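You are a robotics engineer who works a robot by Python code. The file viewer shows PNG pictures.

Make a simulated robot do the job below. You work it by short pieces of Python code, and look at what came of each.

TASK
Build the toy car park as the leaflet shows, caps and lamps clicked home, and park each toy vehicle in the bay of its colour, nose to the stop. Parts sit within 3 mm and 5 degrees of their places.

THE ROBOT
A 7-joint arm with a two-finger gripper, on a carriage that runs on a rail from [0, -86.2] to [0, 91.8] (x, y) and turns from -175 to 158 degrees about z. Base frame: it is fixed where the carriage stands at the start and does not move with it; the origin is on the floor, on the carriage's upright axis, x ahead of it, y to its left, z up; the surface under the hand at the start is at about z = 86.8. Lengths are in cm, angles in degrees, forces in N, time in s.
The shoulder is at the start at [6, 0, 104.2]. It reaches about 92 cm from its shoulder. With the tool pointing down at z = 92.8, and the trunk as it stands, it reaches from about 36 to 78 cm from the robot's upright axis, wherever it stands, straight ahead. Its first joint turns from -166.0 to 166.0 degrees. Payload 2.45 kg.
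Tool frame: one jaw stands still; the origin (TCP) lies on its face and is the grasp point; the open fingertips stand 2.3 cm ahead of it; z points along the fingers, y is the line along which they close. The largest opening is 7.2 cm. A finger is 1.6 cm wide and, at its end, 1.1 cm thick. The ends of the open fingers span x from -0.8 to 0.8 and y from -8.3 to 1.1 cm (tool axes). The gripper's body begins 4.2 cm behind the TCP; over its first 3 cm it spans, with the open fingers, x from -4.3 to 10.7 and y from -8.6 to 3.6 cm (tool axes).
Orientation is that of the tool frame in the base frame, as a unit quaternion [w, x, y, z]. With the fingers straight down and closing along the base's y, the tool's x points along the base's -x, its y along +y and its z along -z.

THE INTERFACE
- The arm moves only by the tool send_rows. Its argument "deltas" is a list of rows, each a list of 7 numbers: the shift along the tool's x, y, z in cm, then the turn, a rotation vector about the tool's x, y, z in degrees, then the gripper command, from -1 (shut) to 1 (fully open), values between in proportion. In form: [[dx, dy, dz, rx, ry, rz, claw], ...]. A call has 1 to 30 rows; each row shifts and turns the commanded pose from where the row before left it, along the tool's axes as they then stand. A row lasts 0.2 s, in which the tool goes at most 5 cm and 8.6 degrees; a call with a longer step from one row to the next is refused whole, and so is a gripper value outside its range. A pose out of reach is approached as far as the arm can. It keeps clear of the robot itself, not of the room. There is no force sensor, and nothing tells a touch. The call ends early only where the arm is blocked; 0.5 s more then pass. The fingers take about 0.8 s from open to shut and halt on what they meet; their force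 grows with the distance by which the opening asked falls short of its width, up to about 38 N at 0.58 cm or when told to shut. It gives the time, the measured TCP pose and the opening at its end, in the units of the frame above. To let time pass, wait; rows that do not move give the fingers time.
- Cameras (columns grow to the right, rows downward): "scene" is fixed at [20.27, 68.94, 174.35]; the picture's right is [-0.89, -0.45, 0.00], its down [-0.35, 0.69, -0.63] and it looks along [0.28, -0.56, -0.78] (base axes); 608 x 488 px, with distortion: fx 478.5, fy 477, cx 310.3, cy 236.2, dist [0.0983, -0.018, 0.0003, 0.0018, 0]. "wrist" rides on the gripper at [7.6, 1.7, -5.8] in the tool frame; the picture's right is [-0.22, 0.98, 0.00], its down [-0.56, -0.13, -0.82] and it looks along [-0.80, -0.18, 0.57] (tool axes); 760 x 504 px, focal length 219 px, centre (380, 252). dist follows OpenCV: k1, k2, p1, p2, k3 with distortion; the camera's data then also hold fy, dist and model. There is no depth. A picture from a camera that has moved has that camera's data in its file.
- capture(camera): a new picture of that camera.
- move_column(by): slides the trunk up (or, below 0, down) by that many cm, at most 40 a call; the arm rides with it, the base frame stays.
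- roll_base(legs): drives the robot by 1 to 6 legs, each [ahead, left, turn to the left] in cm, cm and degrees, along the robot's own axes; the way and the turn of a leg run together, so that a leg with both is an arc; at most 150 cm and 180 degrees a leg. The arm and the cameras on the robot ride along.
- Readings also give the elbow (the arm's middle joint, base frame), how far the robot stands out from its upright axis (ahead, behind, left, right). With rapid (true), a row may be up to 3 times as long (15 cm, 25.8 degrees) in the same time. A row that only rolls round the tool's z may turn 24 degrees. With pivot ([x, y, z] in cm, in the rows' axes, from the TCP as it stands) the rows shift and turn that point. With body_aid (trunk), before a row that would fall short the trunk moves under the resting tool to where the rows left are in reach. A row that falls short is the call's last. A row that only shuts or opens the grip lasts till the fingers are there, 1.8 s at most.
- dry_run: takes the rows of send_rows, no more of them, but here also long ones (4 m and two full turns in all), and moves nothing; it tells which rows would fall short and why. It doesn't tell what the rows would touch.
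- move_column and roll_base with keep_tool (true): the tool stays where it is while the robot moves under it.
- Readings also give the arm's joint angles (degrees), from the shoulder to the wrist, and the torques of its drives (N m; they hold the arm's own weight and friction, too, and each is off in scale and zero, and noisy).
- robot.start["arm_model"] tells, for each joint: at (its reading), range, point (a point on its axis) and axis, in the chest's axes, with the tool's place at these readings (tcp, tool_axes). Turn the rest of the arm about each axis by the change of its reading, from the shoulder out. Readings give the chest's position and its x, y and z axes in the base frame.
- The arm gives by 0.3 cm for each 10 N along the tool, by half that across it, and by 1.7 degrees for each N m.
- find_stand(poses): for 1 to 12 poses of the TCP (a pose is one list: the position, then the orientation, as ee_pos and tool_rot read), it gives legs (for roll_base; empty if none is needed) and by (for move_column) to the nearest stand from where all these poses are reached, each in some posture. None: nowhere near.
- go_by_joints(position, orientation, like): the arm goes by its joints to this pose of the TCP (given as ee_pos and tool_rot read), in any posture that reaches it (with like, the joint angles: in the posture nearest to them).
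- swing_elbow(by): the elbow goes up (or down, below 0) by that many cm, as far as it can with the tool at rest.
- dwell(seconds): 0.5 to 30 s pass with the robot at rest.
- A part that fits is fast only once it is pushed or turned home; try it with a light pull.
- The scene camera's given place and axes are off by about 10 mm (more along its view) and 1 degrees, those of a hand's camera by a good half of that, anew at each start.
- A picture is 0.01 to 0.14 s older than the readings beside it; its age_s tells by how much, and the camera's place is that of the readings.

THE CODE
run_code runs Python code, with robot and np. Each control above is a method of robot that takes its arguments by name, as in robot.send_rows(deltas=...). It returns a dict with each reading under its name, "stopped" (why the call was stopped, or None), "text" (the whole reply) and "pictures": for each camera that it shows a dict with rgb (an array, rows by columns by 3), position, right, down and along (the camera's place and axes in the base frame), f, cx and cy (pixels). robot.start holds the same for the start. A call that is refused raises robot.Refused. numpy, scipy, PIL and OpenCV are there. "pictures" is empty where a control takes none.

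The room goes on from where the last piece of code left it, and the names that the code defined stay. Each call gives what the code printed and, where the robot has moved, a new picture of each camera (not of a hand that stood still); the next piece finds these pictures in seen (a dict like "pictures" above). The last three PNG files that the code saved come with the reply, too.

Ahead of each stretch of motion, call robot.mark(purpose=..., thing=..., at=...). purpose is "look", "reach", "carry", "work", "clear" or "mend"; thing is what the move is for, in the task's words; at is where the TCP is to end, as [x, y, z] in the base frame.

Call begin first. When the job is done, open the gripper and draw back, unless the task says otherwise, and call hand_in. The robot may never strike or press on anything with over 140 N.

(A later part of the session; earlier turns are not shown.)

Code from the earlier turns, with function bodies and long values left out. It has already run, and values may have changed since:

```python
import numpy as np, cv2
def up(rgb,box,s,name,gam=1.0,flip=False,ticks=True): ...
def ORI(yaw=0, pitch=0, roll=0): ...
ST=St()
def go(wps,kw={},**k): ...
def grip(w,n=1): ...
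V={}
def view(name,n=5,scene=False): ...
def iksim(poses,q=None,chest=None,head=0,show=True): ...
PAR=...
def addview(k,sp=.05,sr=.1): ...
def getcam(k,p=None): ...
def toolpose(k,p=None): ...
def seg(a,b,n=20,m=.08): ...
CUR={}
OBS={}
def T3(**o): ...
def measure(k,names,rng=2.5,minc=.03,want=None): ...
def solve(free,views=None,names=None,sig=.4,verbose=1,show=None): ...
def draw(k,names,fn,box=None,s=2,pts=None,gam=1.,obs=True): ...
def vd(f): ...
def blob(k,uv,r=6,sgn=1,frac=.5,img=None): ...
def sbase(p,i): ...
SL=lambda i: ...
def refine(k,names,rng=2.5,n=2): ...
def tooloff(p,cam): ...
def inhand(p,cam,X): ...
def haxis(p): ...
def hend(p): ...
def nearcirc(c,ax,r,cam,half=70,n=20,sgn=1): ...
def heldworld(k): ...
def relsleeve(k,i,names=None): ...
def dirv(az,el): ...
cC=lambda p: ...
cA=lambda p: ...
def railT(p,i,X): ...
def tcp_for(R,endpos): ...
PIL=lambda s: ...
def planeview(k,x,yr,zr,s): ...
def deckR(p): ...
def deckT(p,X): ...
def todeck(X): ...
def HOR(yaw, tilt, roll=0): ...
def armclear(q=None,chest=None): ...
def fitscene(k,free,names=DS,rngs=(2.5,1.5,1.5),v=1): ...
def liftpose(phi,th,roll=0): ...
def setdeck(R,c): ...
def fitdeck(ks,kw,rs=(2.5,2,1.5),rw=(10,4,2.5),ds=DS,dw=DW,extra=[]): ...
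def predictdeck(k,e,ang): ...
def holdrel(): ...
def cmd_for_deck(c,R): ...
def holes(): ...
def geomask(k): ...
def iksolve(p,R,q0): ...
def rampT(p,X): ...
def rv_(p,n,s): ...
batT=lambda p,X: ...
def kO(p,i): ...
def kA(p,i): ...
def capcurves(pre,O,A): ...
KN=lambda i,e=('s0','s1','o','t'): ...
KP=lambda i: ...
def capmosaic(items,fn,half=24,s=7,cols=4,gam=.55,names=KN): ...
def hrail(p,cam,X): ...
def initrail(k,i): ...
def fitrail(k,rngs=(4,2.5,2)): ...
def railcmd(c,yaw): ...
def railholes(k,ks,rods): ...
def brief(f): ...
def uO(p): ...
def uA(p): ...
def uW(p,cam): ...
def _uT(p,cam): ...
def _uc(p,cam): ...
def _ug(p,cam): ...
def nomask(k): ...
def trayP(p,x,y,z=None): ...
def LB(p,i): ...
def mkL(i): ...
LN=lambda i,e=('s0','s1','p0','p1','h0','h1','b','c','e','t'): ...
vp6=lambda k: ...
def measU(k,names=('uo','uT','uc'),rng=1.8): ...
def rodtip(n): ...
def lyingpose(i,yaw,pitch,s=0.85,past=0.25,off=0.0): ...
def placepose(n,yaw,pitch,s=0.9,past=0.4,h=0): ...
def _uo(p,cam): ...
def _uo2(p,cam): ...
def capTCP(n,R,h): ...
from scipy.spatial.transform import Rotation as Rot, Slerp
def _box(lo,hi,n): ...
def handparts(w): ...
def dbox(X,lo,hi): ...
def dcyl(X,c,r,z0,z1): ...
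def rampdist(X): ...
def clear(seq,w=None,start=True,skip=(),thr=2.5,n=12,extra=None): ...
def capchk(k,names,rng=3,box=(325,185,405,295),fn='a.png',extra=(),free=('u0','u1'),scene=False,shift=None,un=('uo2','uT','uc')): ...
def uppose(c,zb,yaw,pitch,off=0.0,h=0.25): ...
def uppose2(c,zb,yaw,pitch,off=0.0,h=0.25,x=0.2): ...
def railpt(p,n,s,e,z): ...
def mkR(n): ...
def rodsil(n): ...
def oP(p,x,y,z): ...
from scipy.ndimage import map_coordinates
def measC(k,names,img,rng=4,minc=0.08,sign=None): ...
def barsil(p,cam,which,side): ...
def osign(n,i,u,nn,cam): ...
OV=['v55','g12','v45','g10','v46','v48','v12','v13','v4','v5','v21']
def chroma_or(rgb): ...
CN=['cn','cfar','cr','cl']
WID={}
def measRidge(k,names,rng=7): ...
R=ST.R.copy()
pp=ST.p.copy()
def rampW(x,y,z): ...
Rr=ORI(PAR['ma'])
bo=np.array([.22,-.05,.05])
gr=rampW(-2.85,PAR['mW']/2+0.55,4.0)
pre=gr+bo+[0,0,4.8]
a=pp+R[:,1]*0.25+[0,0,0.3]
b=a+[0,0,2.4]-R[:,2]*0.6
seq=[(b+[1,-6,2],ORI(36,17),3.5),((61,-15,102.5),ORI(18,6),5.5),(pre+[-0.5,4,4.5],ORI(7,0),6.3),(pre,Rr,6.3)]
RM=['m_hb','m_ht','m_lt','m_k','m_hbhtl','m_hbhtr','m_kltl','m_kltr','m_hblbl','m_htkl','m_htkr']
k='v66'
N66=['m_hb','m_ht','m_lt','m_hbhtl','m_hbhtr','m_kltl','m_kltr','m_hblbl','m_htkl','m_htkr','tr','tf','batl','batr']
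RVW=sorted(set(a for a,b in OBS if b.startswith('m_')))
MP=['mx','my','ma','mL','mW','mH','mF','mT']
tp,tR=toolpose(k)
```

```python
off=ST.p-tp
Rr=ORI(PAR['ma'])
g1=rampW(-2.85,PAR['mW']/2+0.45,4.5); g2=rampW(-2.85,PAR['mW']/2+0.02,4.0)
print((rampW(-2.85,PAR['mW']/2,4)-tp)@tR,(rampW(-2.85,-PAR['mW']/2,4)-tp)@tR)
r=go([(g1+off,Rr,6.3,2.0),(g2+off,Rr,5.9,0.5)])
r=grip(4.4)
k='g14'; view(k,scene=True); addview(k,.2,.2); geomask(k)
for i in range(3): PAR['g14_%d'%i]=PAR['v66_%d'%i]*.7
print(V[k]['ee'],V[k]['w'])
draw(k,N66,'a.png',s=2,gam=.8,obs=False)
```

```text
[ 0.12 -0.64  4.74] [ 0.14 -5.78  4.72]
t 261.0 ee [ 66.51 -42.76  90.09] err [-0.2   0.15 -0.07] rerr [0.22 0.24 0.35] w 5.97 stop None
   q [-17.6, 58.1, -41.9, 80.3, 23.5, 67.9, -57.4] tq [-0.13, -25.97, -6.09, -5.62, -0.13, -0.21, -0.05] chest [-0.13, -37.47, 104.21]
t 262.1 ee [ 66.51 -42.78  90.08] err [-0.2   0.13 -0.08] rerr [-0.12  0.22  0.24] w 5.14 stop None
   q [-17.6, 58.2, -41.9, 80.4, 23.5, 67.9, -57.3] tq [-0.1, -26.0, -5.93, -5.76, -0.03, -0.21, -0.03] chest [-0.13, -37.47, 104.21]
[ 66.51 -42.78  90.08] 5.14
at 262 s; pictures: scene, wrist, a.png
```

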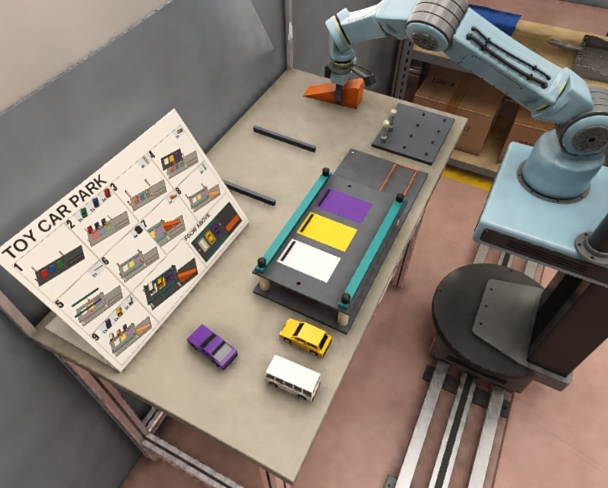

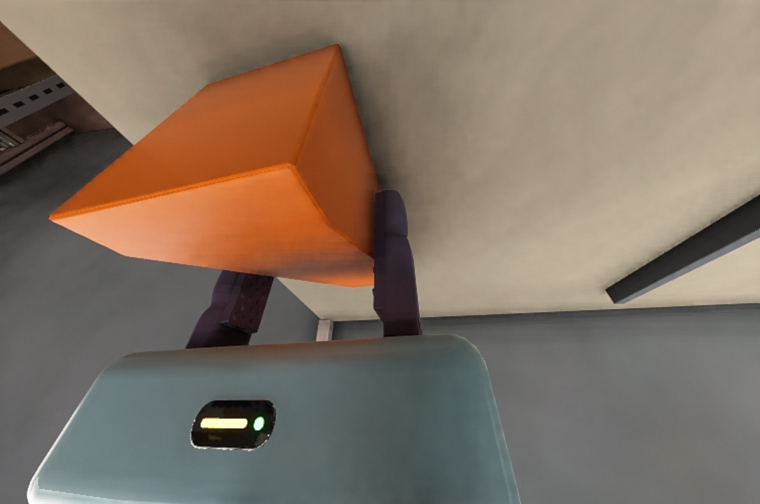

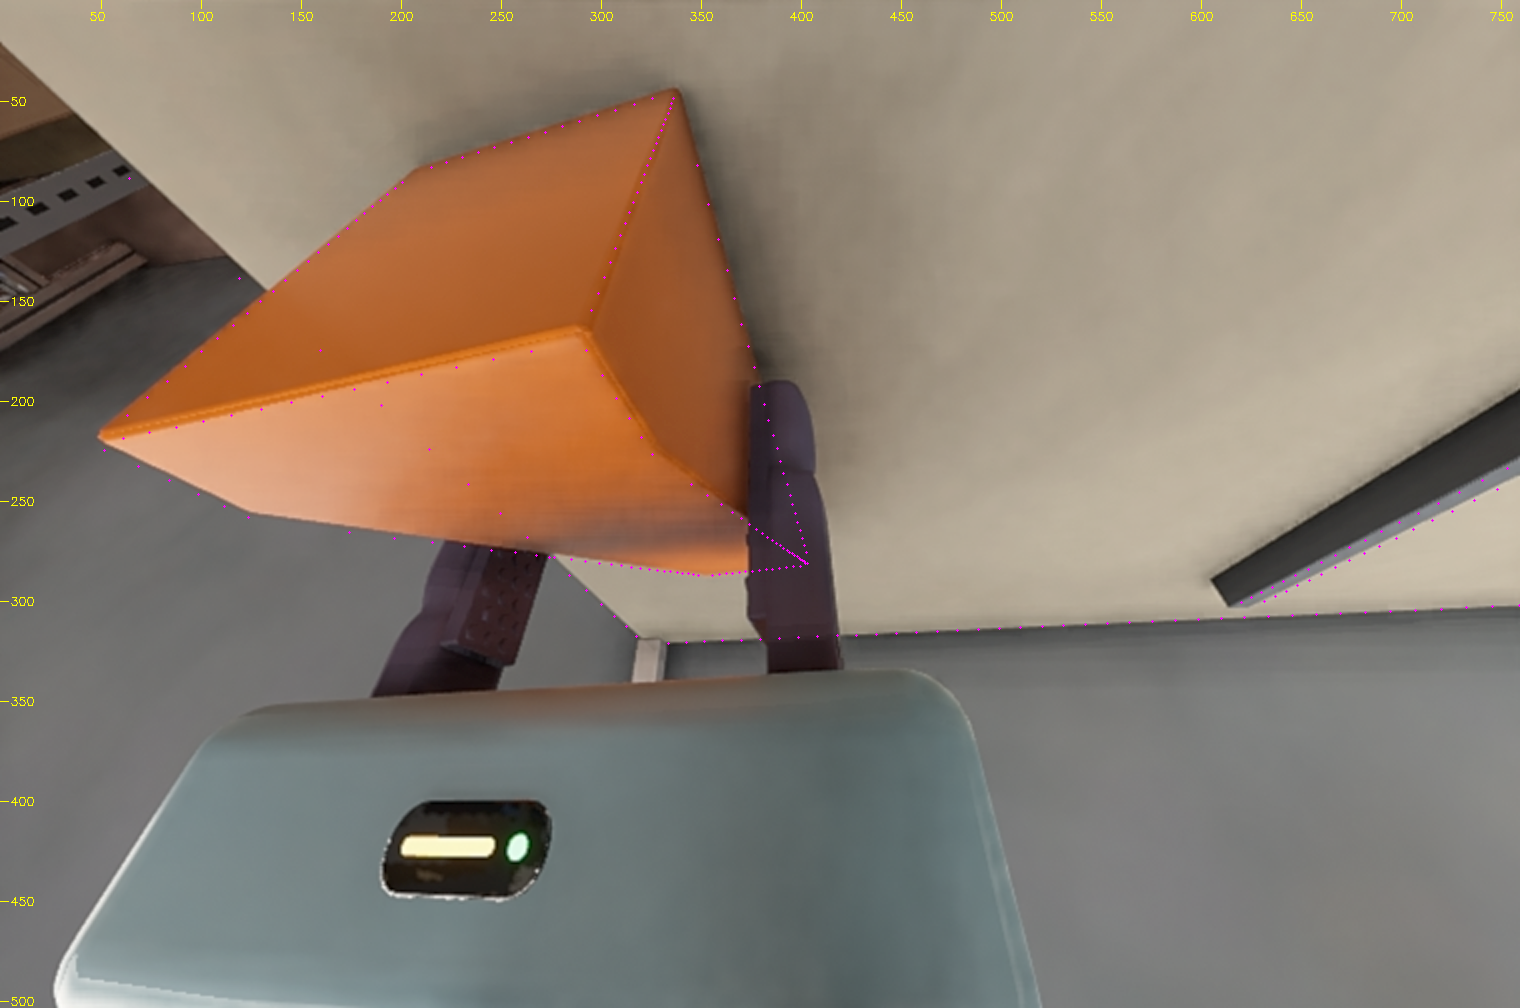

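```python
PAR.update(j0=-2.85,j1=-2.57,j2=4.0,ja=0.,jb=0.,jc=0.)
def jR(p): return Rot.from_rotvec([p['ja'],p['jb'],p['jc']],degrees=True).as_matrix()@np.diag([-1.,1,-1])
def jT(p,X): return np.array([p['j0'],p['j1'],p['j2']])+np.asarray(X,float)@jR(p).T
def rampV(p):
    L=p['mL']/2;W=p['mW']/2
    d={}
    for s,t in((1,'l'),(-1,'r')):
        d['hb'+t]=[-L,s*W,0];d['ht'+t]=[-L,s*W,p['mH']];d['k'+t]=[-L+p['mF'],s*W,p['mH']];d['lt'+t]=[L,s*W,p['mT']];d['lb'+t]=[L,s*W,0]
    return d
def mkJ(name,a,b,n):
    CUR[name]=vd(lambda p,cam: inhand(p,cam,jT(p,seg(np.array(rampV(p)[a]),np.array(rampV(p)[b]),n))))
for nm,a,b,n in [('j_hb','hbl','hbr',14),('j_ht','htl','htr',14),('j_lt','ltl','ltr',14),('j_vl','hbl','htl',20),('j_vr','hbr','htr',20),('j_sl','kl','ltl',30),('j_sr','kr','ltr',30),('j_bl','hbl','lbl',30),('j_fl','htl','kl',6),('j_fr','htr','kr',6)]: mkJ(nm,a,b,n)
JN=['j_hb','j_lt','j_vl','j_vr','j_sl','j_sr','j_bl','j_fl','j_fr']; JP=['j0','j1','j2','ja','jb','jc']
JS=['j_hb','j_lt','j_vr','j_sr','j_bl','j_fr']   # silhouettes only
k='g14'
def measJ(k,names,rng):
    m0=V[k]['mask'].copy(); m=m0.copy(); m[:345,:372]=0; m[255:345,200:285]=1; V[k]['mask']=m
    try: measure(k,names,rng=rng)
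    finally: V[k]['mask']=m0
for it in range(3):
    measJ(k,JN,4 if it==0 else 2.5); solve(JP,views=[k],names=JN,verbose=2 if it==2 else 0)
draw(k,JN,'a.png',box=(30,20,430,310),s=3.6,gam=.8)
sv=dict(PAR); solve(JP+['mW'],views=[k],names=JN,verbose=2); PAR.update(sv)
tp,tR=refine(k,['tr','tf','batl','batr'],rng=3,n=3)
print('ramp origin world',tp+tR@jT(PAR,[0,0,0]),'R',Rot.from_matrix(tR@jR(PAR)).as_rotvec(degrees=True))
```

```text
j0=-2.83(0.00) j1=-2.52(0.01) j2=3.99(0.01) ja=-0.30(0.04) jb=-0.26(0.03) jc=-0.21(0.05)
  g14 j_hb:-0.0/14 j_lt:0.1/5 j_vl:-0.2/12 j_vr:0.1/20 j_sl:-0.2/5 j_sr:0.0/21 j_bl:0.0/10 j_fl:0.3/6 j_fr:-0.0/6
j0=-2.83(0.00) j1=-2.51(0.01) j2=3.98(0.01) ja=-0.26(0.05) jb=-0.25(0.03) jc=-0.18(0.05) mW=5.12(0.02)
  g14 j_hb:0.1/14 j_lt:0.0/5 j_vl:-0.2/12 j_vr:0.0/20 j_sl:-0.1/5 j_sr:0.0/21 j_bl:0.0/10 j_fl:0.3/6 j_fr:-0.0/6
g14_0=-0.07(0.08) g14_1=-0.16(0.05) g14_2=0.23(0.03) g14_3=-0.03(0.07) g14_4=0.14(0.07) g14_5=0.08(0.09)
g14 TCP [ 66.44 -42.84  90.17] -cmd [-0.28  0.07  0.01] rot [-0.04  0.26  0.25]
ramp origin world [ 69.47 -45.09  86.17] R [0.28 0.02 5.61]
at 262 s; pictures: a.png
```

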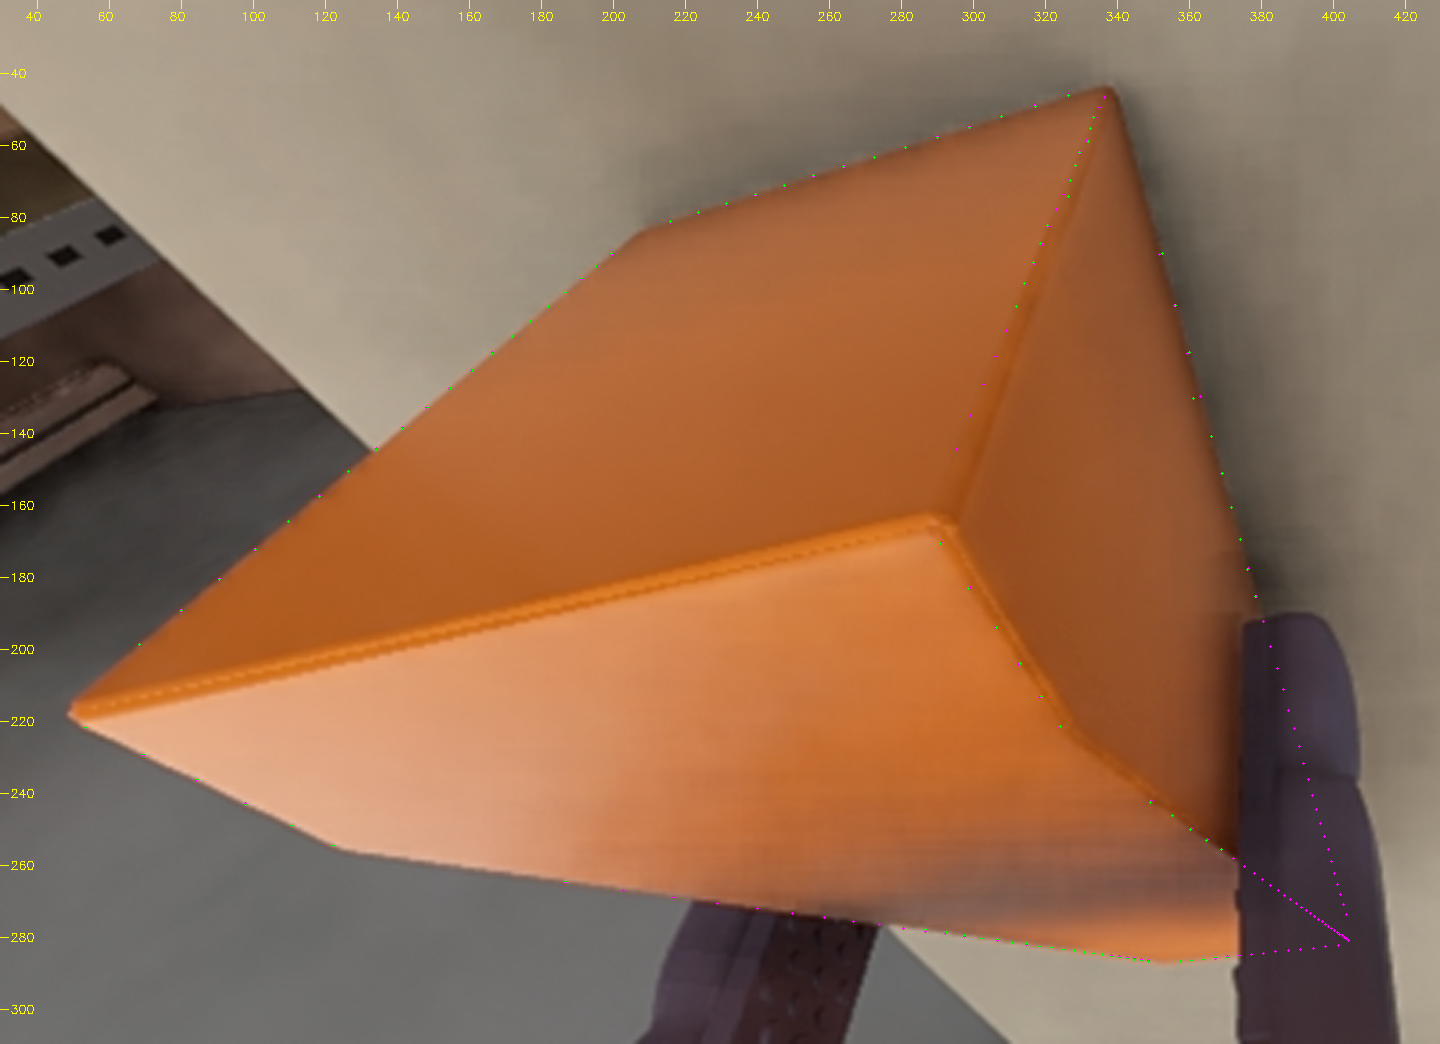

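```python
PAR['j1']=-2.55
RVt=np.array(list(rampV(PAR).values()))
RPTS=jT(PAR,np.vstack([RVt]+[seg(np.array(rampV(PAR)[a]),np.array(rampV(PAR)[b]),10) for a,b in [('hbl','lbl'),('hbr','lbr'),('hbl','hbr'),('lbl','lbr'),('hbl','htl'),('hbr','htr')]]))
def rampTCP(h,dx=0,dy=0,dyaw=0):
    Rw=Rot.from_euler('z',-90+dyaw,degrees=True).as_matrix(); R=Rw@jR(PAR).T
    return np.array([39.365+dx,-17.02+dy,86.81+h])-R@np.array([PAR['j0'],PAR['j1'],PAR['j2']]),R
hv,Rh=rampTCP(1.8); print(hv,Rot.from_matrix(ORI(-90).T@Rh).as_rotvec(degrees=True))
Rh=ORI(-90.2)
bo=np.array([.25,-.1,.05])
seq=[(ST.p+[0,0.5,5],ST.R,None),((61,-29,98.5),ORI(-25),None),((47,-17.5,98),ORI(-78),None),(hv+bo+[0,-.6,2.5],Rh,None),(hv+bo,Rh,None)]
clear(seq+[(hv-[0,0,1.8],Rh)],skip=('ramp',),extra=RPTS,n=25); iksim([s[:2] for s in seq])
```

```text
[ 41.95 -14.22  92.6 ] [0.3  0.26 0.21]
held-plate 0.00@6.0; held-table 0.07@0.0; held-L1 0.32@2.8; held-deck 0.61@6.0; held-railN 1.32@6.0; cam-deck 1.39@6.0; fing-plate 1.69@6.0; fing-table 1.81@0.0; held-capC 2.00@5.4
[ 66.71 -42.41  95.16] [ 5. -0.  0.] q [-19.  55. -44.  78.  19.  74. -57.] elb [ 40. -29. 125.] err 0.0 
[ 61.  -29.   98.5] [-25.  -0.   0.] q [-41.  51. -56.  90.  24.  76. -22.] elb [ 33. -18. 128.] err 0.0 
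[ 47.  -17.5  98. ] [-78.  -0.   0.] q [-74.  54. -77. 113.  37.  79.  28.] elb [ 18.  -6. 127.] err 0.0 
[ 42.2  -14.92  95.15] [-90.  -0.   0.] q [-83.  59. -80. 120.  44.  79.  39.] elb [ 14.  -3. 125.] err 0.0 
[ 42.2  -14.32  92.65] [-90.  -0.   0.] q [-82.  62. -77. 120.  48.  78.  38.] elb [ 14.  -2. 123.] err 0.0
at 262 s; pictures: none, as the robot has not moved
```

```python
Rh=ORI(-90.2)
seq=[(ST.p+[0,0.5,5.5],ST.R,None),((61,-27,100.5),ORI(-28),None),((48,-16.5,100.5),ORI(-82),None),(hv+bo+[0.3,-.8,4.0],Rh,None),(hv+bo,Rh,None)]
clear(seq,skip=('ramp','table','plate'),extra=RPTS,n=25,thr=3.5)
robot.mark(purpose='carry',thing='ramp',at=list(np.round(hv-[0,0,1.8],2)))
r=go(seq)
k='v67'; view(k,scene=True); V['S21']=dict(rgb=V[k]['scene']); addview(k,.2,.2); geomask(k)
draw(k,JN+CN+['pr','pf','dr','yl','yf','lh1']+LN(1)+LN(2),'a.png',s=2,obs=False,gam=.8)
up(V[k]['scene'],(330,90,470,230),7,'b.png',gam=.8)
```

```text
held-deck 0.72@5.0; held-railN 1.51@5.0; held-capC 2.07@5.0; held-L1 2.91@2.8; cam-deck 3.24@5.0
t 266.1 ee [ 41.92 -14.27  92.49] err [-0.28  0.05 -0.16] rerr [0.08 0.08 0.04] w 5.14 stop None
   q [-82.9, 62.7, -78.1, 120.7, 48.5, 79.3, 36.7] tq [0.01, -19.35, -8.77, -3.32, -0.11, 0.11, -0.05] chest [-0.07, -37.63, 104.35]
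at 266 s; pictures: scene, wrist, a.png, b.png
```

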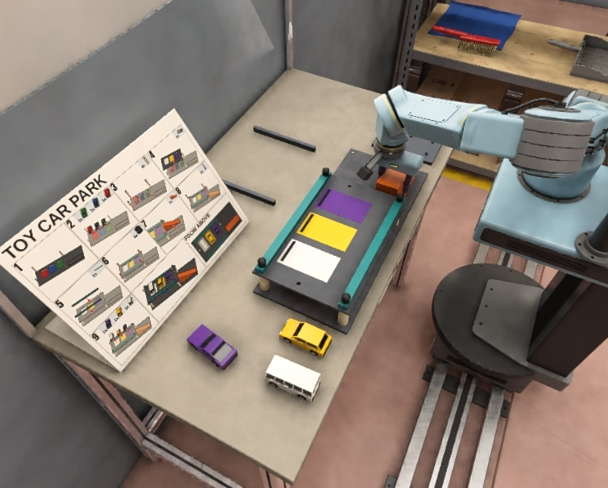

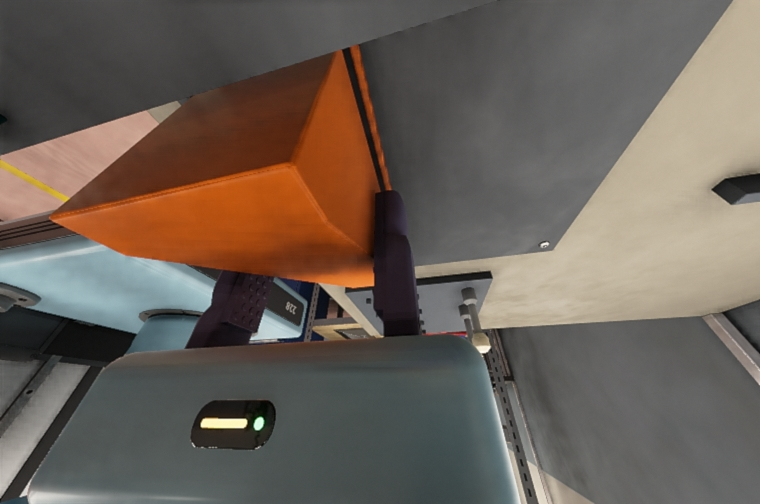

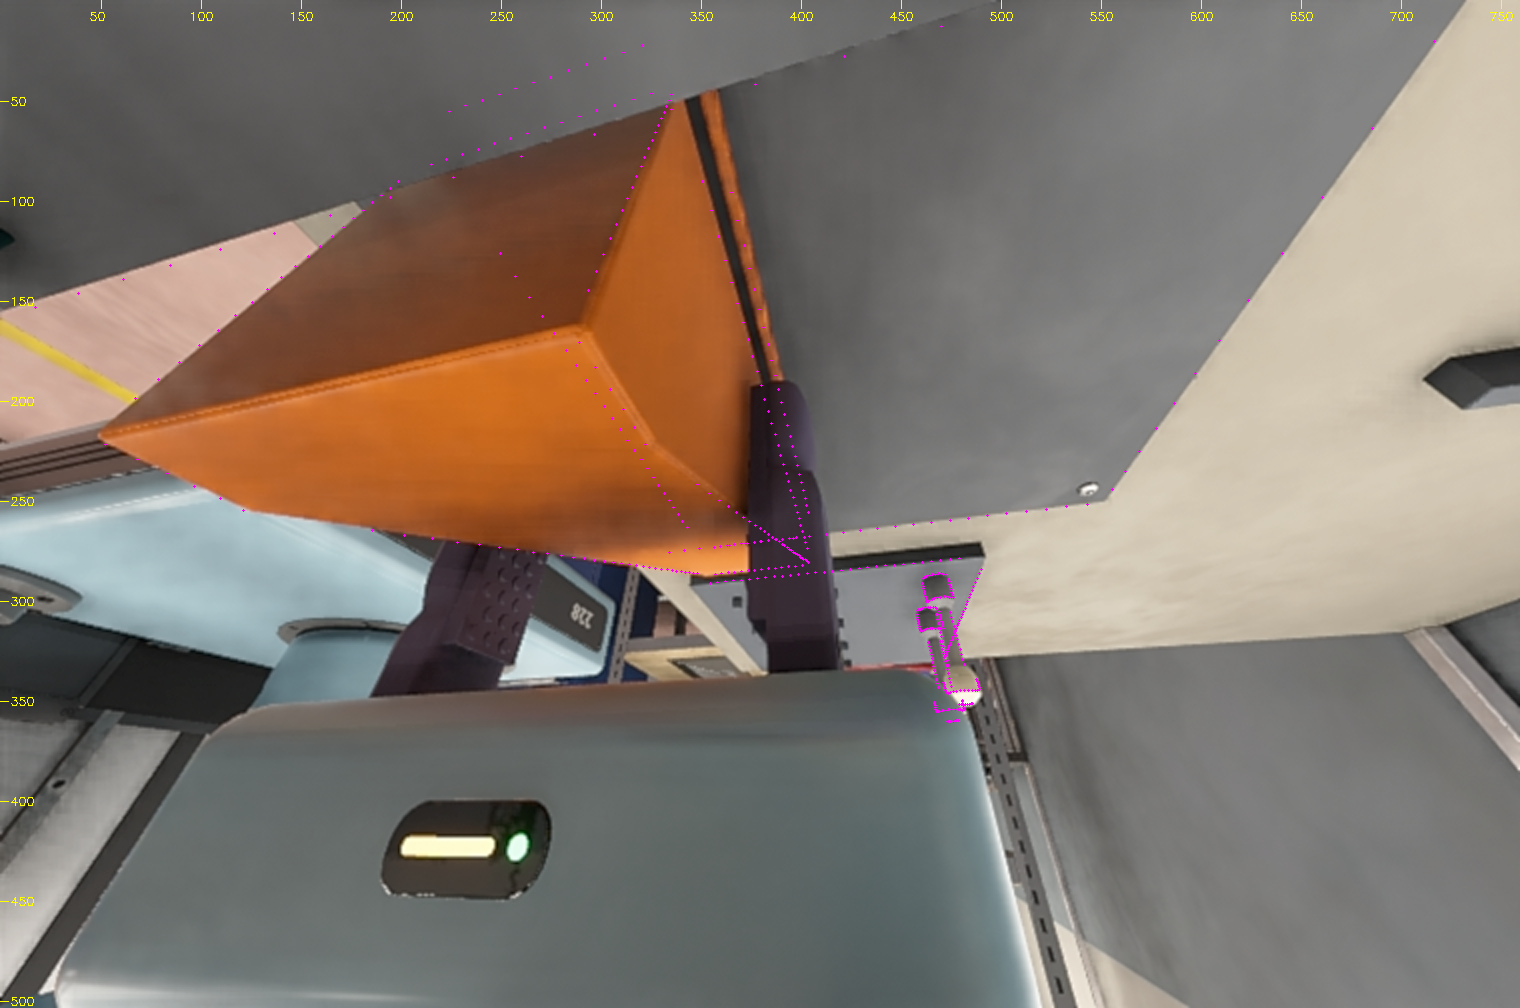

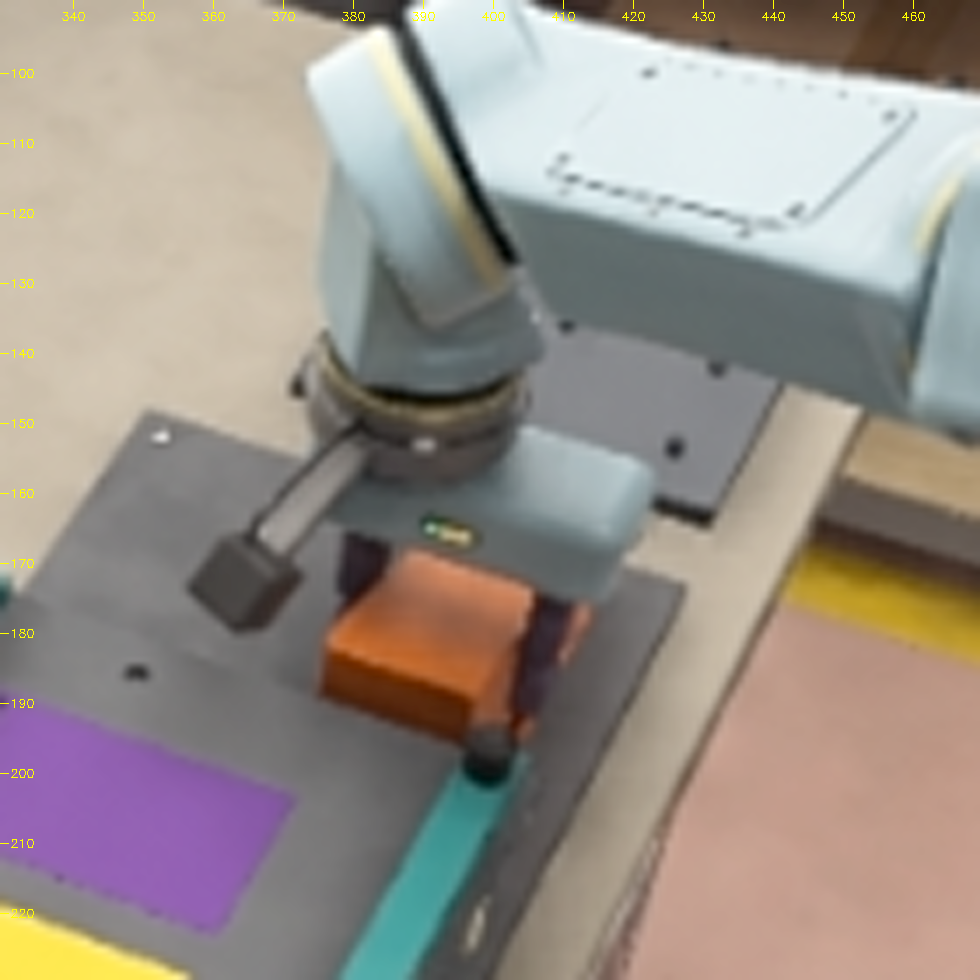

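```python
def rampchk(k,first=False):
    m=V[k]['mask']
    # hide the ramp itself from the scenery fit
    hull=cv2.convexHull(getcam(k).proj(inhand(PAR,getcam(k),jT(PAR,RVt))).astype(np.int32))
    m2=m.copy(); mm=np.zeros_like(m); cv2.fillConvexPoly(mm,hull,1); mm=cv2.dilate(mm,np.ones((5,5),np.uint8)); V[k]['mask']=np.maximum(m2,mm)
    NS=['pf','pr','yf','tr','tf']+LN(1,('s0','s1','p0','p1','c'))+LN(2,('s0','s1'))
    refine(k,NS,rng=3,n=2)
    for it in range(2):
        measure(k,NS,rng=2); measure(k,['dr'],rng=4 if it==0 else 2); measRidge(k,['cfar'],rng=7)
        solve(vp6(k),views=[k],names=NS+['dr','cfar'],verbose=2 if it else 0)
    V[k]['mask']=m2
    JV=['j_lt','j_vl','j_vr','j_sl','j_sr','j_bl','j_fl','j_fr']
    for it in range(2):
        measJ(k,JV,2.5); 
        solve(JP,views=[k],names=JV,verbose=2 if it else 0)
    tp,tR=toolpose(k)
    Wv={n:tp+tR@jT(PAR,v) for n,v in rampV(PAR).items()}
    print('TCP',tp,'-cmd',tp-ST.p,'ee',V[k]['ee'])
    print('origin',tp+tR@jT(PAR,[0,0,0]),'rot',Rot.from_matrix(tR@jR(PAR)@Rot.from_euler('z',90,degrees=True).as_matrix()).as_rotvec(degrees=True))
    for n in ['hbl','hbr','lbl','lbr']: print(n,Wv[n],end='  ')
    print()
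    draw(k,JV+NS+['dr','cfar'],'a.png',box=(30,0,600,370),s=2.7,gam=.8)
    return tp,tR
tp,tR=rampchk('v67')
```

```text
v67_0=0.06(0.04) v67_1=-0.24(0.06) v67_2=-0.10(0.04) v67_3=0.04(0.05) v67_4=-0.02(0.05) v67_5=-0.05(0.07)
v67 TCP [ 41.99 -14.52  92.45] -cmd [-0.21 -0.2  -0.2 ] rot [0.13 0.1  0.11]
v67_0=-0.04(0.02) v67_1=-0.13(0.05) v67_2=0.01(0.01) v67_3=0.12(0.05) v67_4=0.02(0.05) v67_5=0.12(0.04)
  v67 pf:-0.0/12 pr:0.1/14 yf:0.0/24 tr:0.2/21 tf:-0.2/4 L1s0:-0.3/7 L1s1:-0.0/7 L1p0:-0.1/12 L1p1:-0.1/12 L1c:0.3/10 L2s1:0.1/8 cfar:-0.2/9
j0=-2.84(0.00) j1=-2.50(0.01) j2=3.96(0.01) ja=-0.61(0.05) jb=-0.38(0.04) jc=-0.14(0.06)
  v67 j_lt:0.1/5 j_vl:0.0/15 j_vr:-0.2/19 j_sr:-0.0/20 j_bl:0.0/10 j_fl:-0.0/4 j_fr:0.1/6
TCP [ 41.91 -14.41  92.54] -cmd [-0.29 -0.09 -0.1 ] ee [ 41.92 -14.27  92.49]
origin [ 39.4  -17.24  88.58] rot [-0.16 -0.47  0.22]
hbl [41.94 -8.76 88.57]  hbr [36.8  -8.78 88.53]  lbl [ 42.   -25.69  88.62]  lbr [ 36.86 -25.71  88.58]
at 266 s; pictures: a.png
```

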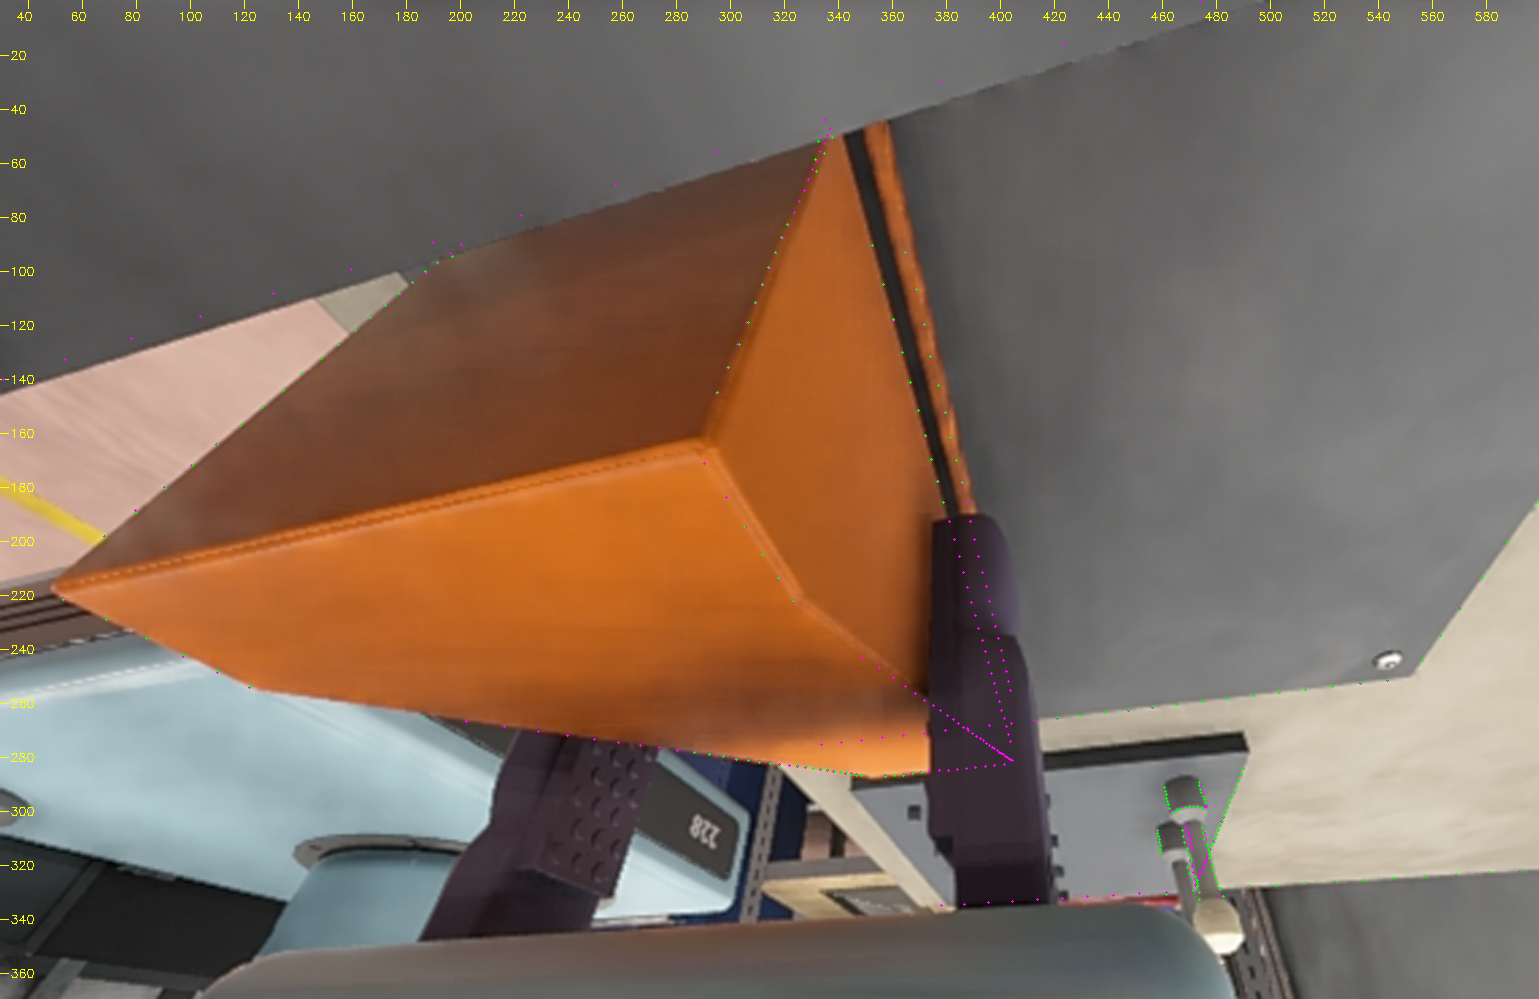

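```python
k='v67'
PAR['v67_1']+=0.13
def rampchk(k):
    m=V[k]['mask']
    hull=cv2.convexHull(getcam(k).proj(inhand(PAR,getcam(k),jT(PAR,RVt))).astype(np.int32))
    m2=m.copy(); mm=np.zeros_like(m); cv2.fillConvexPoly(mm,hull,1); mm=cv2.dilate(mm,np.ones((5,5),np.uint8)); m3=np.maximum(m2,mm)
    NS=['pf','pr','yf','tr','tf']+LN(1,('s0','s1','p0','p1','c'))+LN(2,('s0','s1'))
    for it in range(4):
        V[k]['mask']=m3
        measure(k,NS,rng=3 if it<2 else 2); measRidge(k,['cfar'],rng=7)
        V[k]['mask']=m2
        measure(k,['dr'],rng=9 if it<2 else 2)
        solve(vp6(k),views=[k],names=NS+['dr','cfar'],verbose=2 if it==3 else 0)
    JV=['j_lt','j_vl','j_vr','j_sl','j_sr','j_bl','j_fl','j_fr']
    for it in range(2):
        measJ(k,JV,2.5); 
        solve(JP,views=[k],names=JV,verbose=2 if it else 0)
    tp,tR=toolpose(k)
    Wv={n:tp+tR@jT(PAR,v) for n,v in rampV(PAR).items()}
    print('TCP',tp,'-cmd',tp-ST.p,'ee',V[k]['ee'])
    print('origin',tp+tR@jT(PAR,[0,0,0]),'rot',Rot.from_matrix(tR@jR(PAR)@Rot.from_euler('z',90,degrees=True).as_matrix()).as_rotvec(degrees=True))
    for n in ['hbl','hbr','lbl','lbr']: print(n,Wv[n],end='  ')
    print()
    draw(k,JV+NS+['dr','cfar'],'a.png',box=(30,0,600,370),s=2.7,gam=.8)
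    return tp,tR
tp,tR=rampchk(k)
```

```text
v67_0=-0.03(0.01) v67_1=-0.04(0.00) v67_2=0.01(0.01) v67_3=0.07(0.03) v67_4=0.07(0.04) v67_5=0.08(0.02)
  v67 pf:-0.1/12 pr:0.3/14 yf:0.0/24 tr:0.1/21 tf:-0.2/4 L1s0:-0.3/7 L1s1:-0.1/8 L1p0:-0.0/12 L1p1:-0.0/12 L1c:0.3/10 L2s1:0.0/8 cfar:-0.2/9 dr:-0.0/15
j0=-2.84(0.00) j1=-2.50(0.01) j2=3.96(0.01) ja=-0.62(0.05) jb=-0.38(0.04) jc=-0.13(0.06)
  v67 j_lt:0.1/5 j_vl:0.1/16 j_vr:-0.1/18 j_sr:-0.0/20 j_bl:0.0/10 j_fl:-0.0/4 j_fr:0.1/6
TCP [ 41.91 -14.33  92.56] -cmd [-0.29 -0.01 -0.09] ee [ 41.92 -14.27  92.49]
origin [ 39.4  -17.16  88.6 ] rot [-0.22 -0.42  0.16]
hbl [41.94 -8.68 88.58]  hbr [36.8  -8.7  88.54]  lbl [ 41.99 -25.62  88.65]  lbr [ 36.85 -25.63  88.61]
at 266 s; pictures: a.png
```

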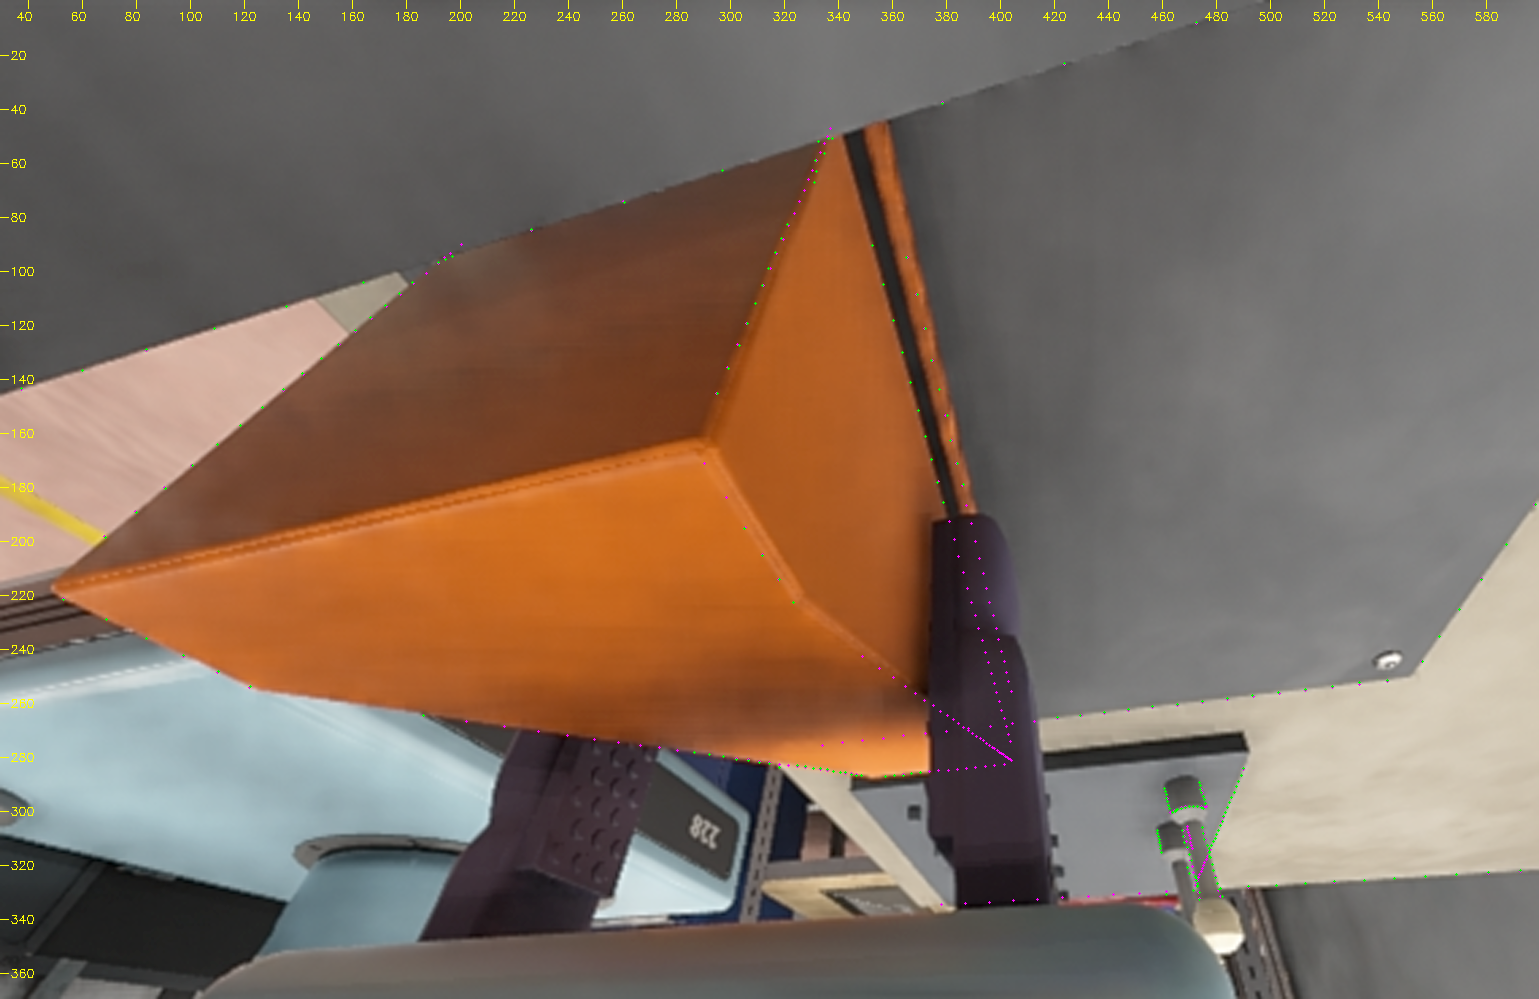

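```python
p0=ST.p.copy(); R2=Rot.from_euler('z',-0.15,degrees=True).as_matrix()@ST.R
d=np.array([-0.02,0.14,0])
r=go([(p0+d-[0,0,0.9],R2,None,0.6),(p0+d-[0,0,1.76],R2,None,0.3)])
k='v68'; view(k,scene=True); V['S22']=dict(rgb=V[k]['scene']); addview(k,.2,.2); geomask(k)
tp,tR=rampchk(k)
```

```text
t 267.5 ee [ 41.95 -14.03  90.82] err [-0.23  0.15 -0.07] rerr [0.24 0.08 0.19] w 5.14 stop None
   q [-82.3, 64.3, -76.5, 121.0, 51.2, 78.4, 36.1] tq [0.08, -18.02, -7.39, -2.53, 0.01, -0.06, -0.04] chest [-0.09, -37.65, 104.36]
v68_0=-0.01(0.01) v68_1=0.06(0.00) v68_2=0.03(0.01) v68_3=0.03(0.03) v68_4=-0.02(0.04) v68_5=0.07(0.02)
  v68 pf:-0.0/11 pr:0.5/16 yf:-0.0/20 tr:0.2/18 tf:-0.2/3 L1s0:-0.1/7 L1s1:0.0/8 L1p0:-0.1/6 L1p1:-0.1/5 L1c:0.3/10 L2s1:0.0/8 cfar:-0.1/6 dr:-0.0/11
j0=-2.85(0.01) j1=-2.38(0.01) j2=3.90(0.01) ja=-1.12(0.05) jb=-0.62(0.05) jc=-0.33(0.05)
  v68 j_lt:0.3/4 j_vl:0.0/5 j_vr:-0.0/5 j_sr:0.2/19 j_bl:-0.0/7 j_fl:-0.0/3 j_fr:0.1/6
TCP [ 41.88 -14.17  90.94] -cmd [-0.29  0.01  0.06] ee [ 41.95 -14.03  90.82]
origin [ 39.5  -17.    87.04] rot [-0.37 -0.96  0.38]
hbl [42.01 -8.52 87.03]  hbr [36.87 -8.55 86.94]  lbl [ 42.12 -25.45  87.14]  lbr [ 36.98 -25.49  87.05]
at 268 s; pictures: scene, wrist, a.png
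```

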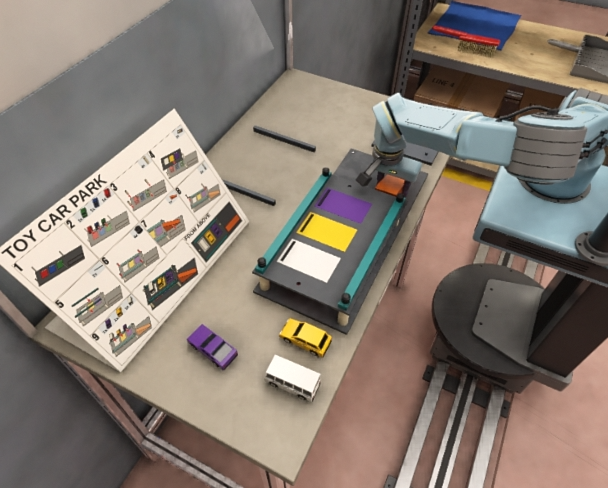

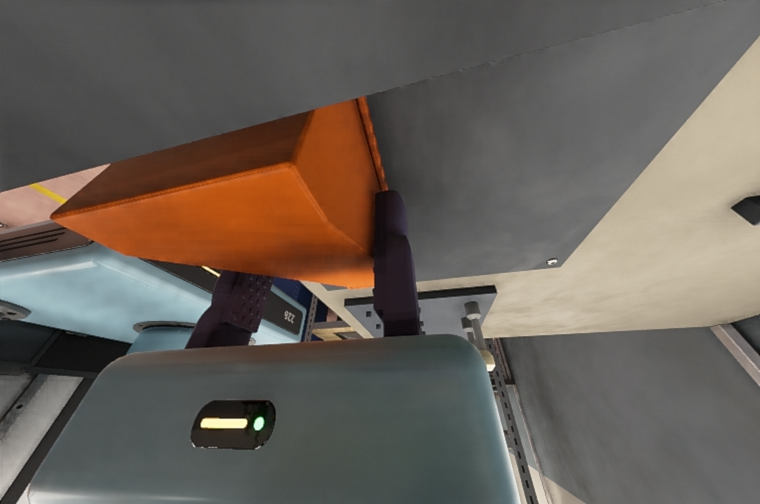

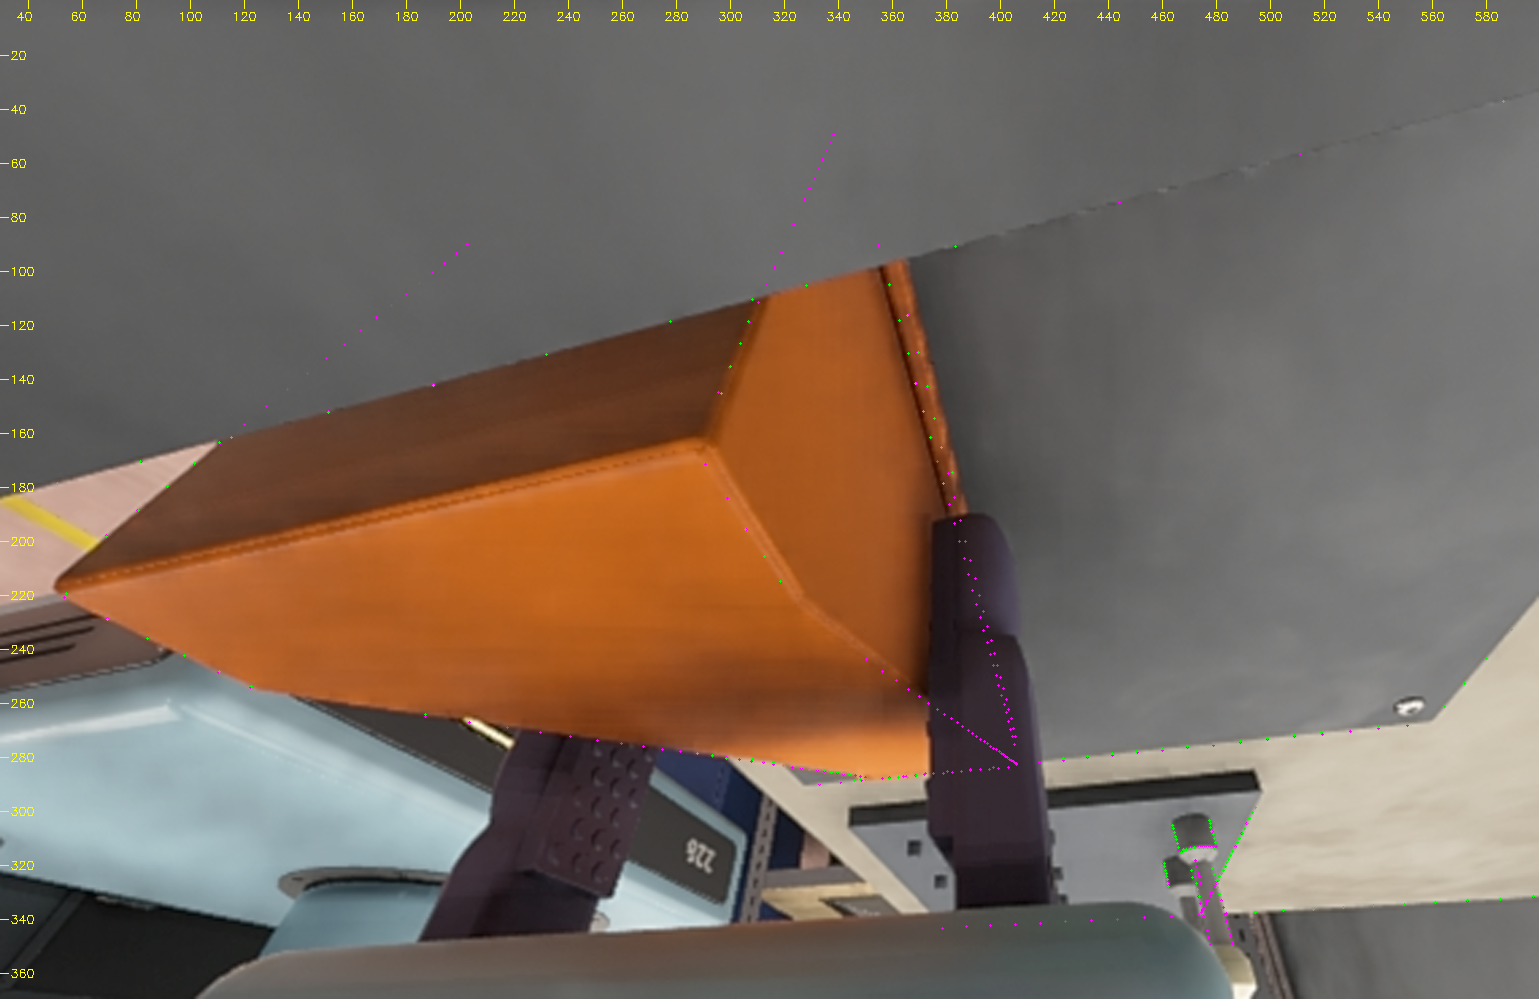

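```python
R=ST.R.copy(); pp=ST.p.copy()
RL=ORI(-90); bo=np.array([.25,-.05,.05])
def lampTCP(c,zb,R,off=0.0,h=6.9): return np.array([c[0],c[1],zb+h])+R[:,1]*(0.8+off)
gl=lampTCP(LB(PAR,1),PAR['y_z'],RL,off=.45); pre=gl+bo+[0,0,3.3]
a=pp+R[:,1]*0.35+[0,0,0.5]; b=a+[0,0,4.8]
robot.mark(purpose='clear',thing='ramp',at=list(np.round(b,2)))
r=grip(6.2)
r=go([(a,R,6.2,0.5),(b,R,6.2)])
view('v69',scene=True); V['S23']=dict(rgb=V['v69']['scene'])
robot.mark(purpose='reach',thing='lamp',at=list(np.round(gl,2)))
r=go([((45.5,-22,98.8),RL,4.0),(pre+[-.3,1.5,1.0],RL,2.6),(pre,RL,2.6)])
k='v70'; view(k,scene=True); V['S24']=dict(rgb=V[k]['scene']); addview(k,.2,.2); geomask(k)
draw(k,CN+['pr','pf','pn','yl','yf','yn','yr','tr','tn']+LN(1)+LN(2),'a.png',s=2,obs=False,gam=.8)
up(V[k]['scene'],(330,90,470,230),7,'b.png',gam=.8)
addview('v69',.2,.2); geomask('v69'); draw('v69',CN+['pr','pf','dr'],'c.png',s=2,obs=False,gam=.8)
```

```text
t 268.1 ee [ 41.92 -14.26  90.69] err [-0.26 -0.08 -0.2 ] rerr [0.24 0.08 0.19] w 6.23 stop None
   q [-82.3, 64.4, -76.4, 121.0, 51.4, 78.3, 36.0] tq [0.06, -19.1, -8.53, -2.54, -0.04, 0.06, -0.06] chest [-0.09, -37.65, 104.35]
t 269.5 ee [ 42.17 -14.05  96.12] err [-0.36  0.13 -0.07] rerr [0.24 0.08 0.19] w 6.23 stop None
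   q [-83.9, 59.5, -81.4, 118.7, 42.3, 82.1, 38.8] tq [-0.28, -18.38, -8.48, -3.15, 0.04, -0.02, -0.04] chest [0.01, -37.48, 104.21]
t 271.7 ee [ 49.96 -32.38  97.07] err [-0.05  0.11 -0.18] rerr [0.16 0.16 0.16] w 2.66 stop None
   q [-56.0, 53.8, -76.6, 116.1, 38.7, 76.6, 19.5] tq [-0.35, -17.52, -8.06, -3.97, 0.01, -0.05, -0.06] chest [0.02, -37.48, 104.18]
at 272 s; pictures: scene, wrist, a.png, b.png, c.png
```

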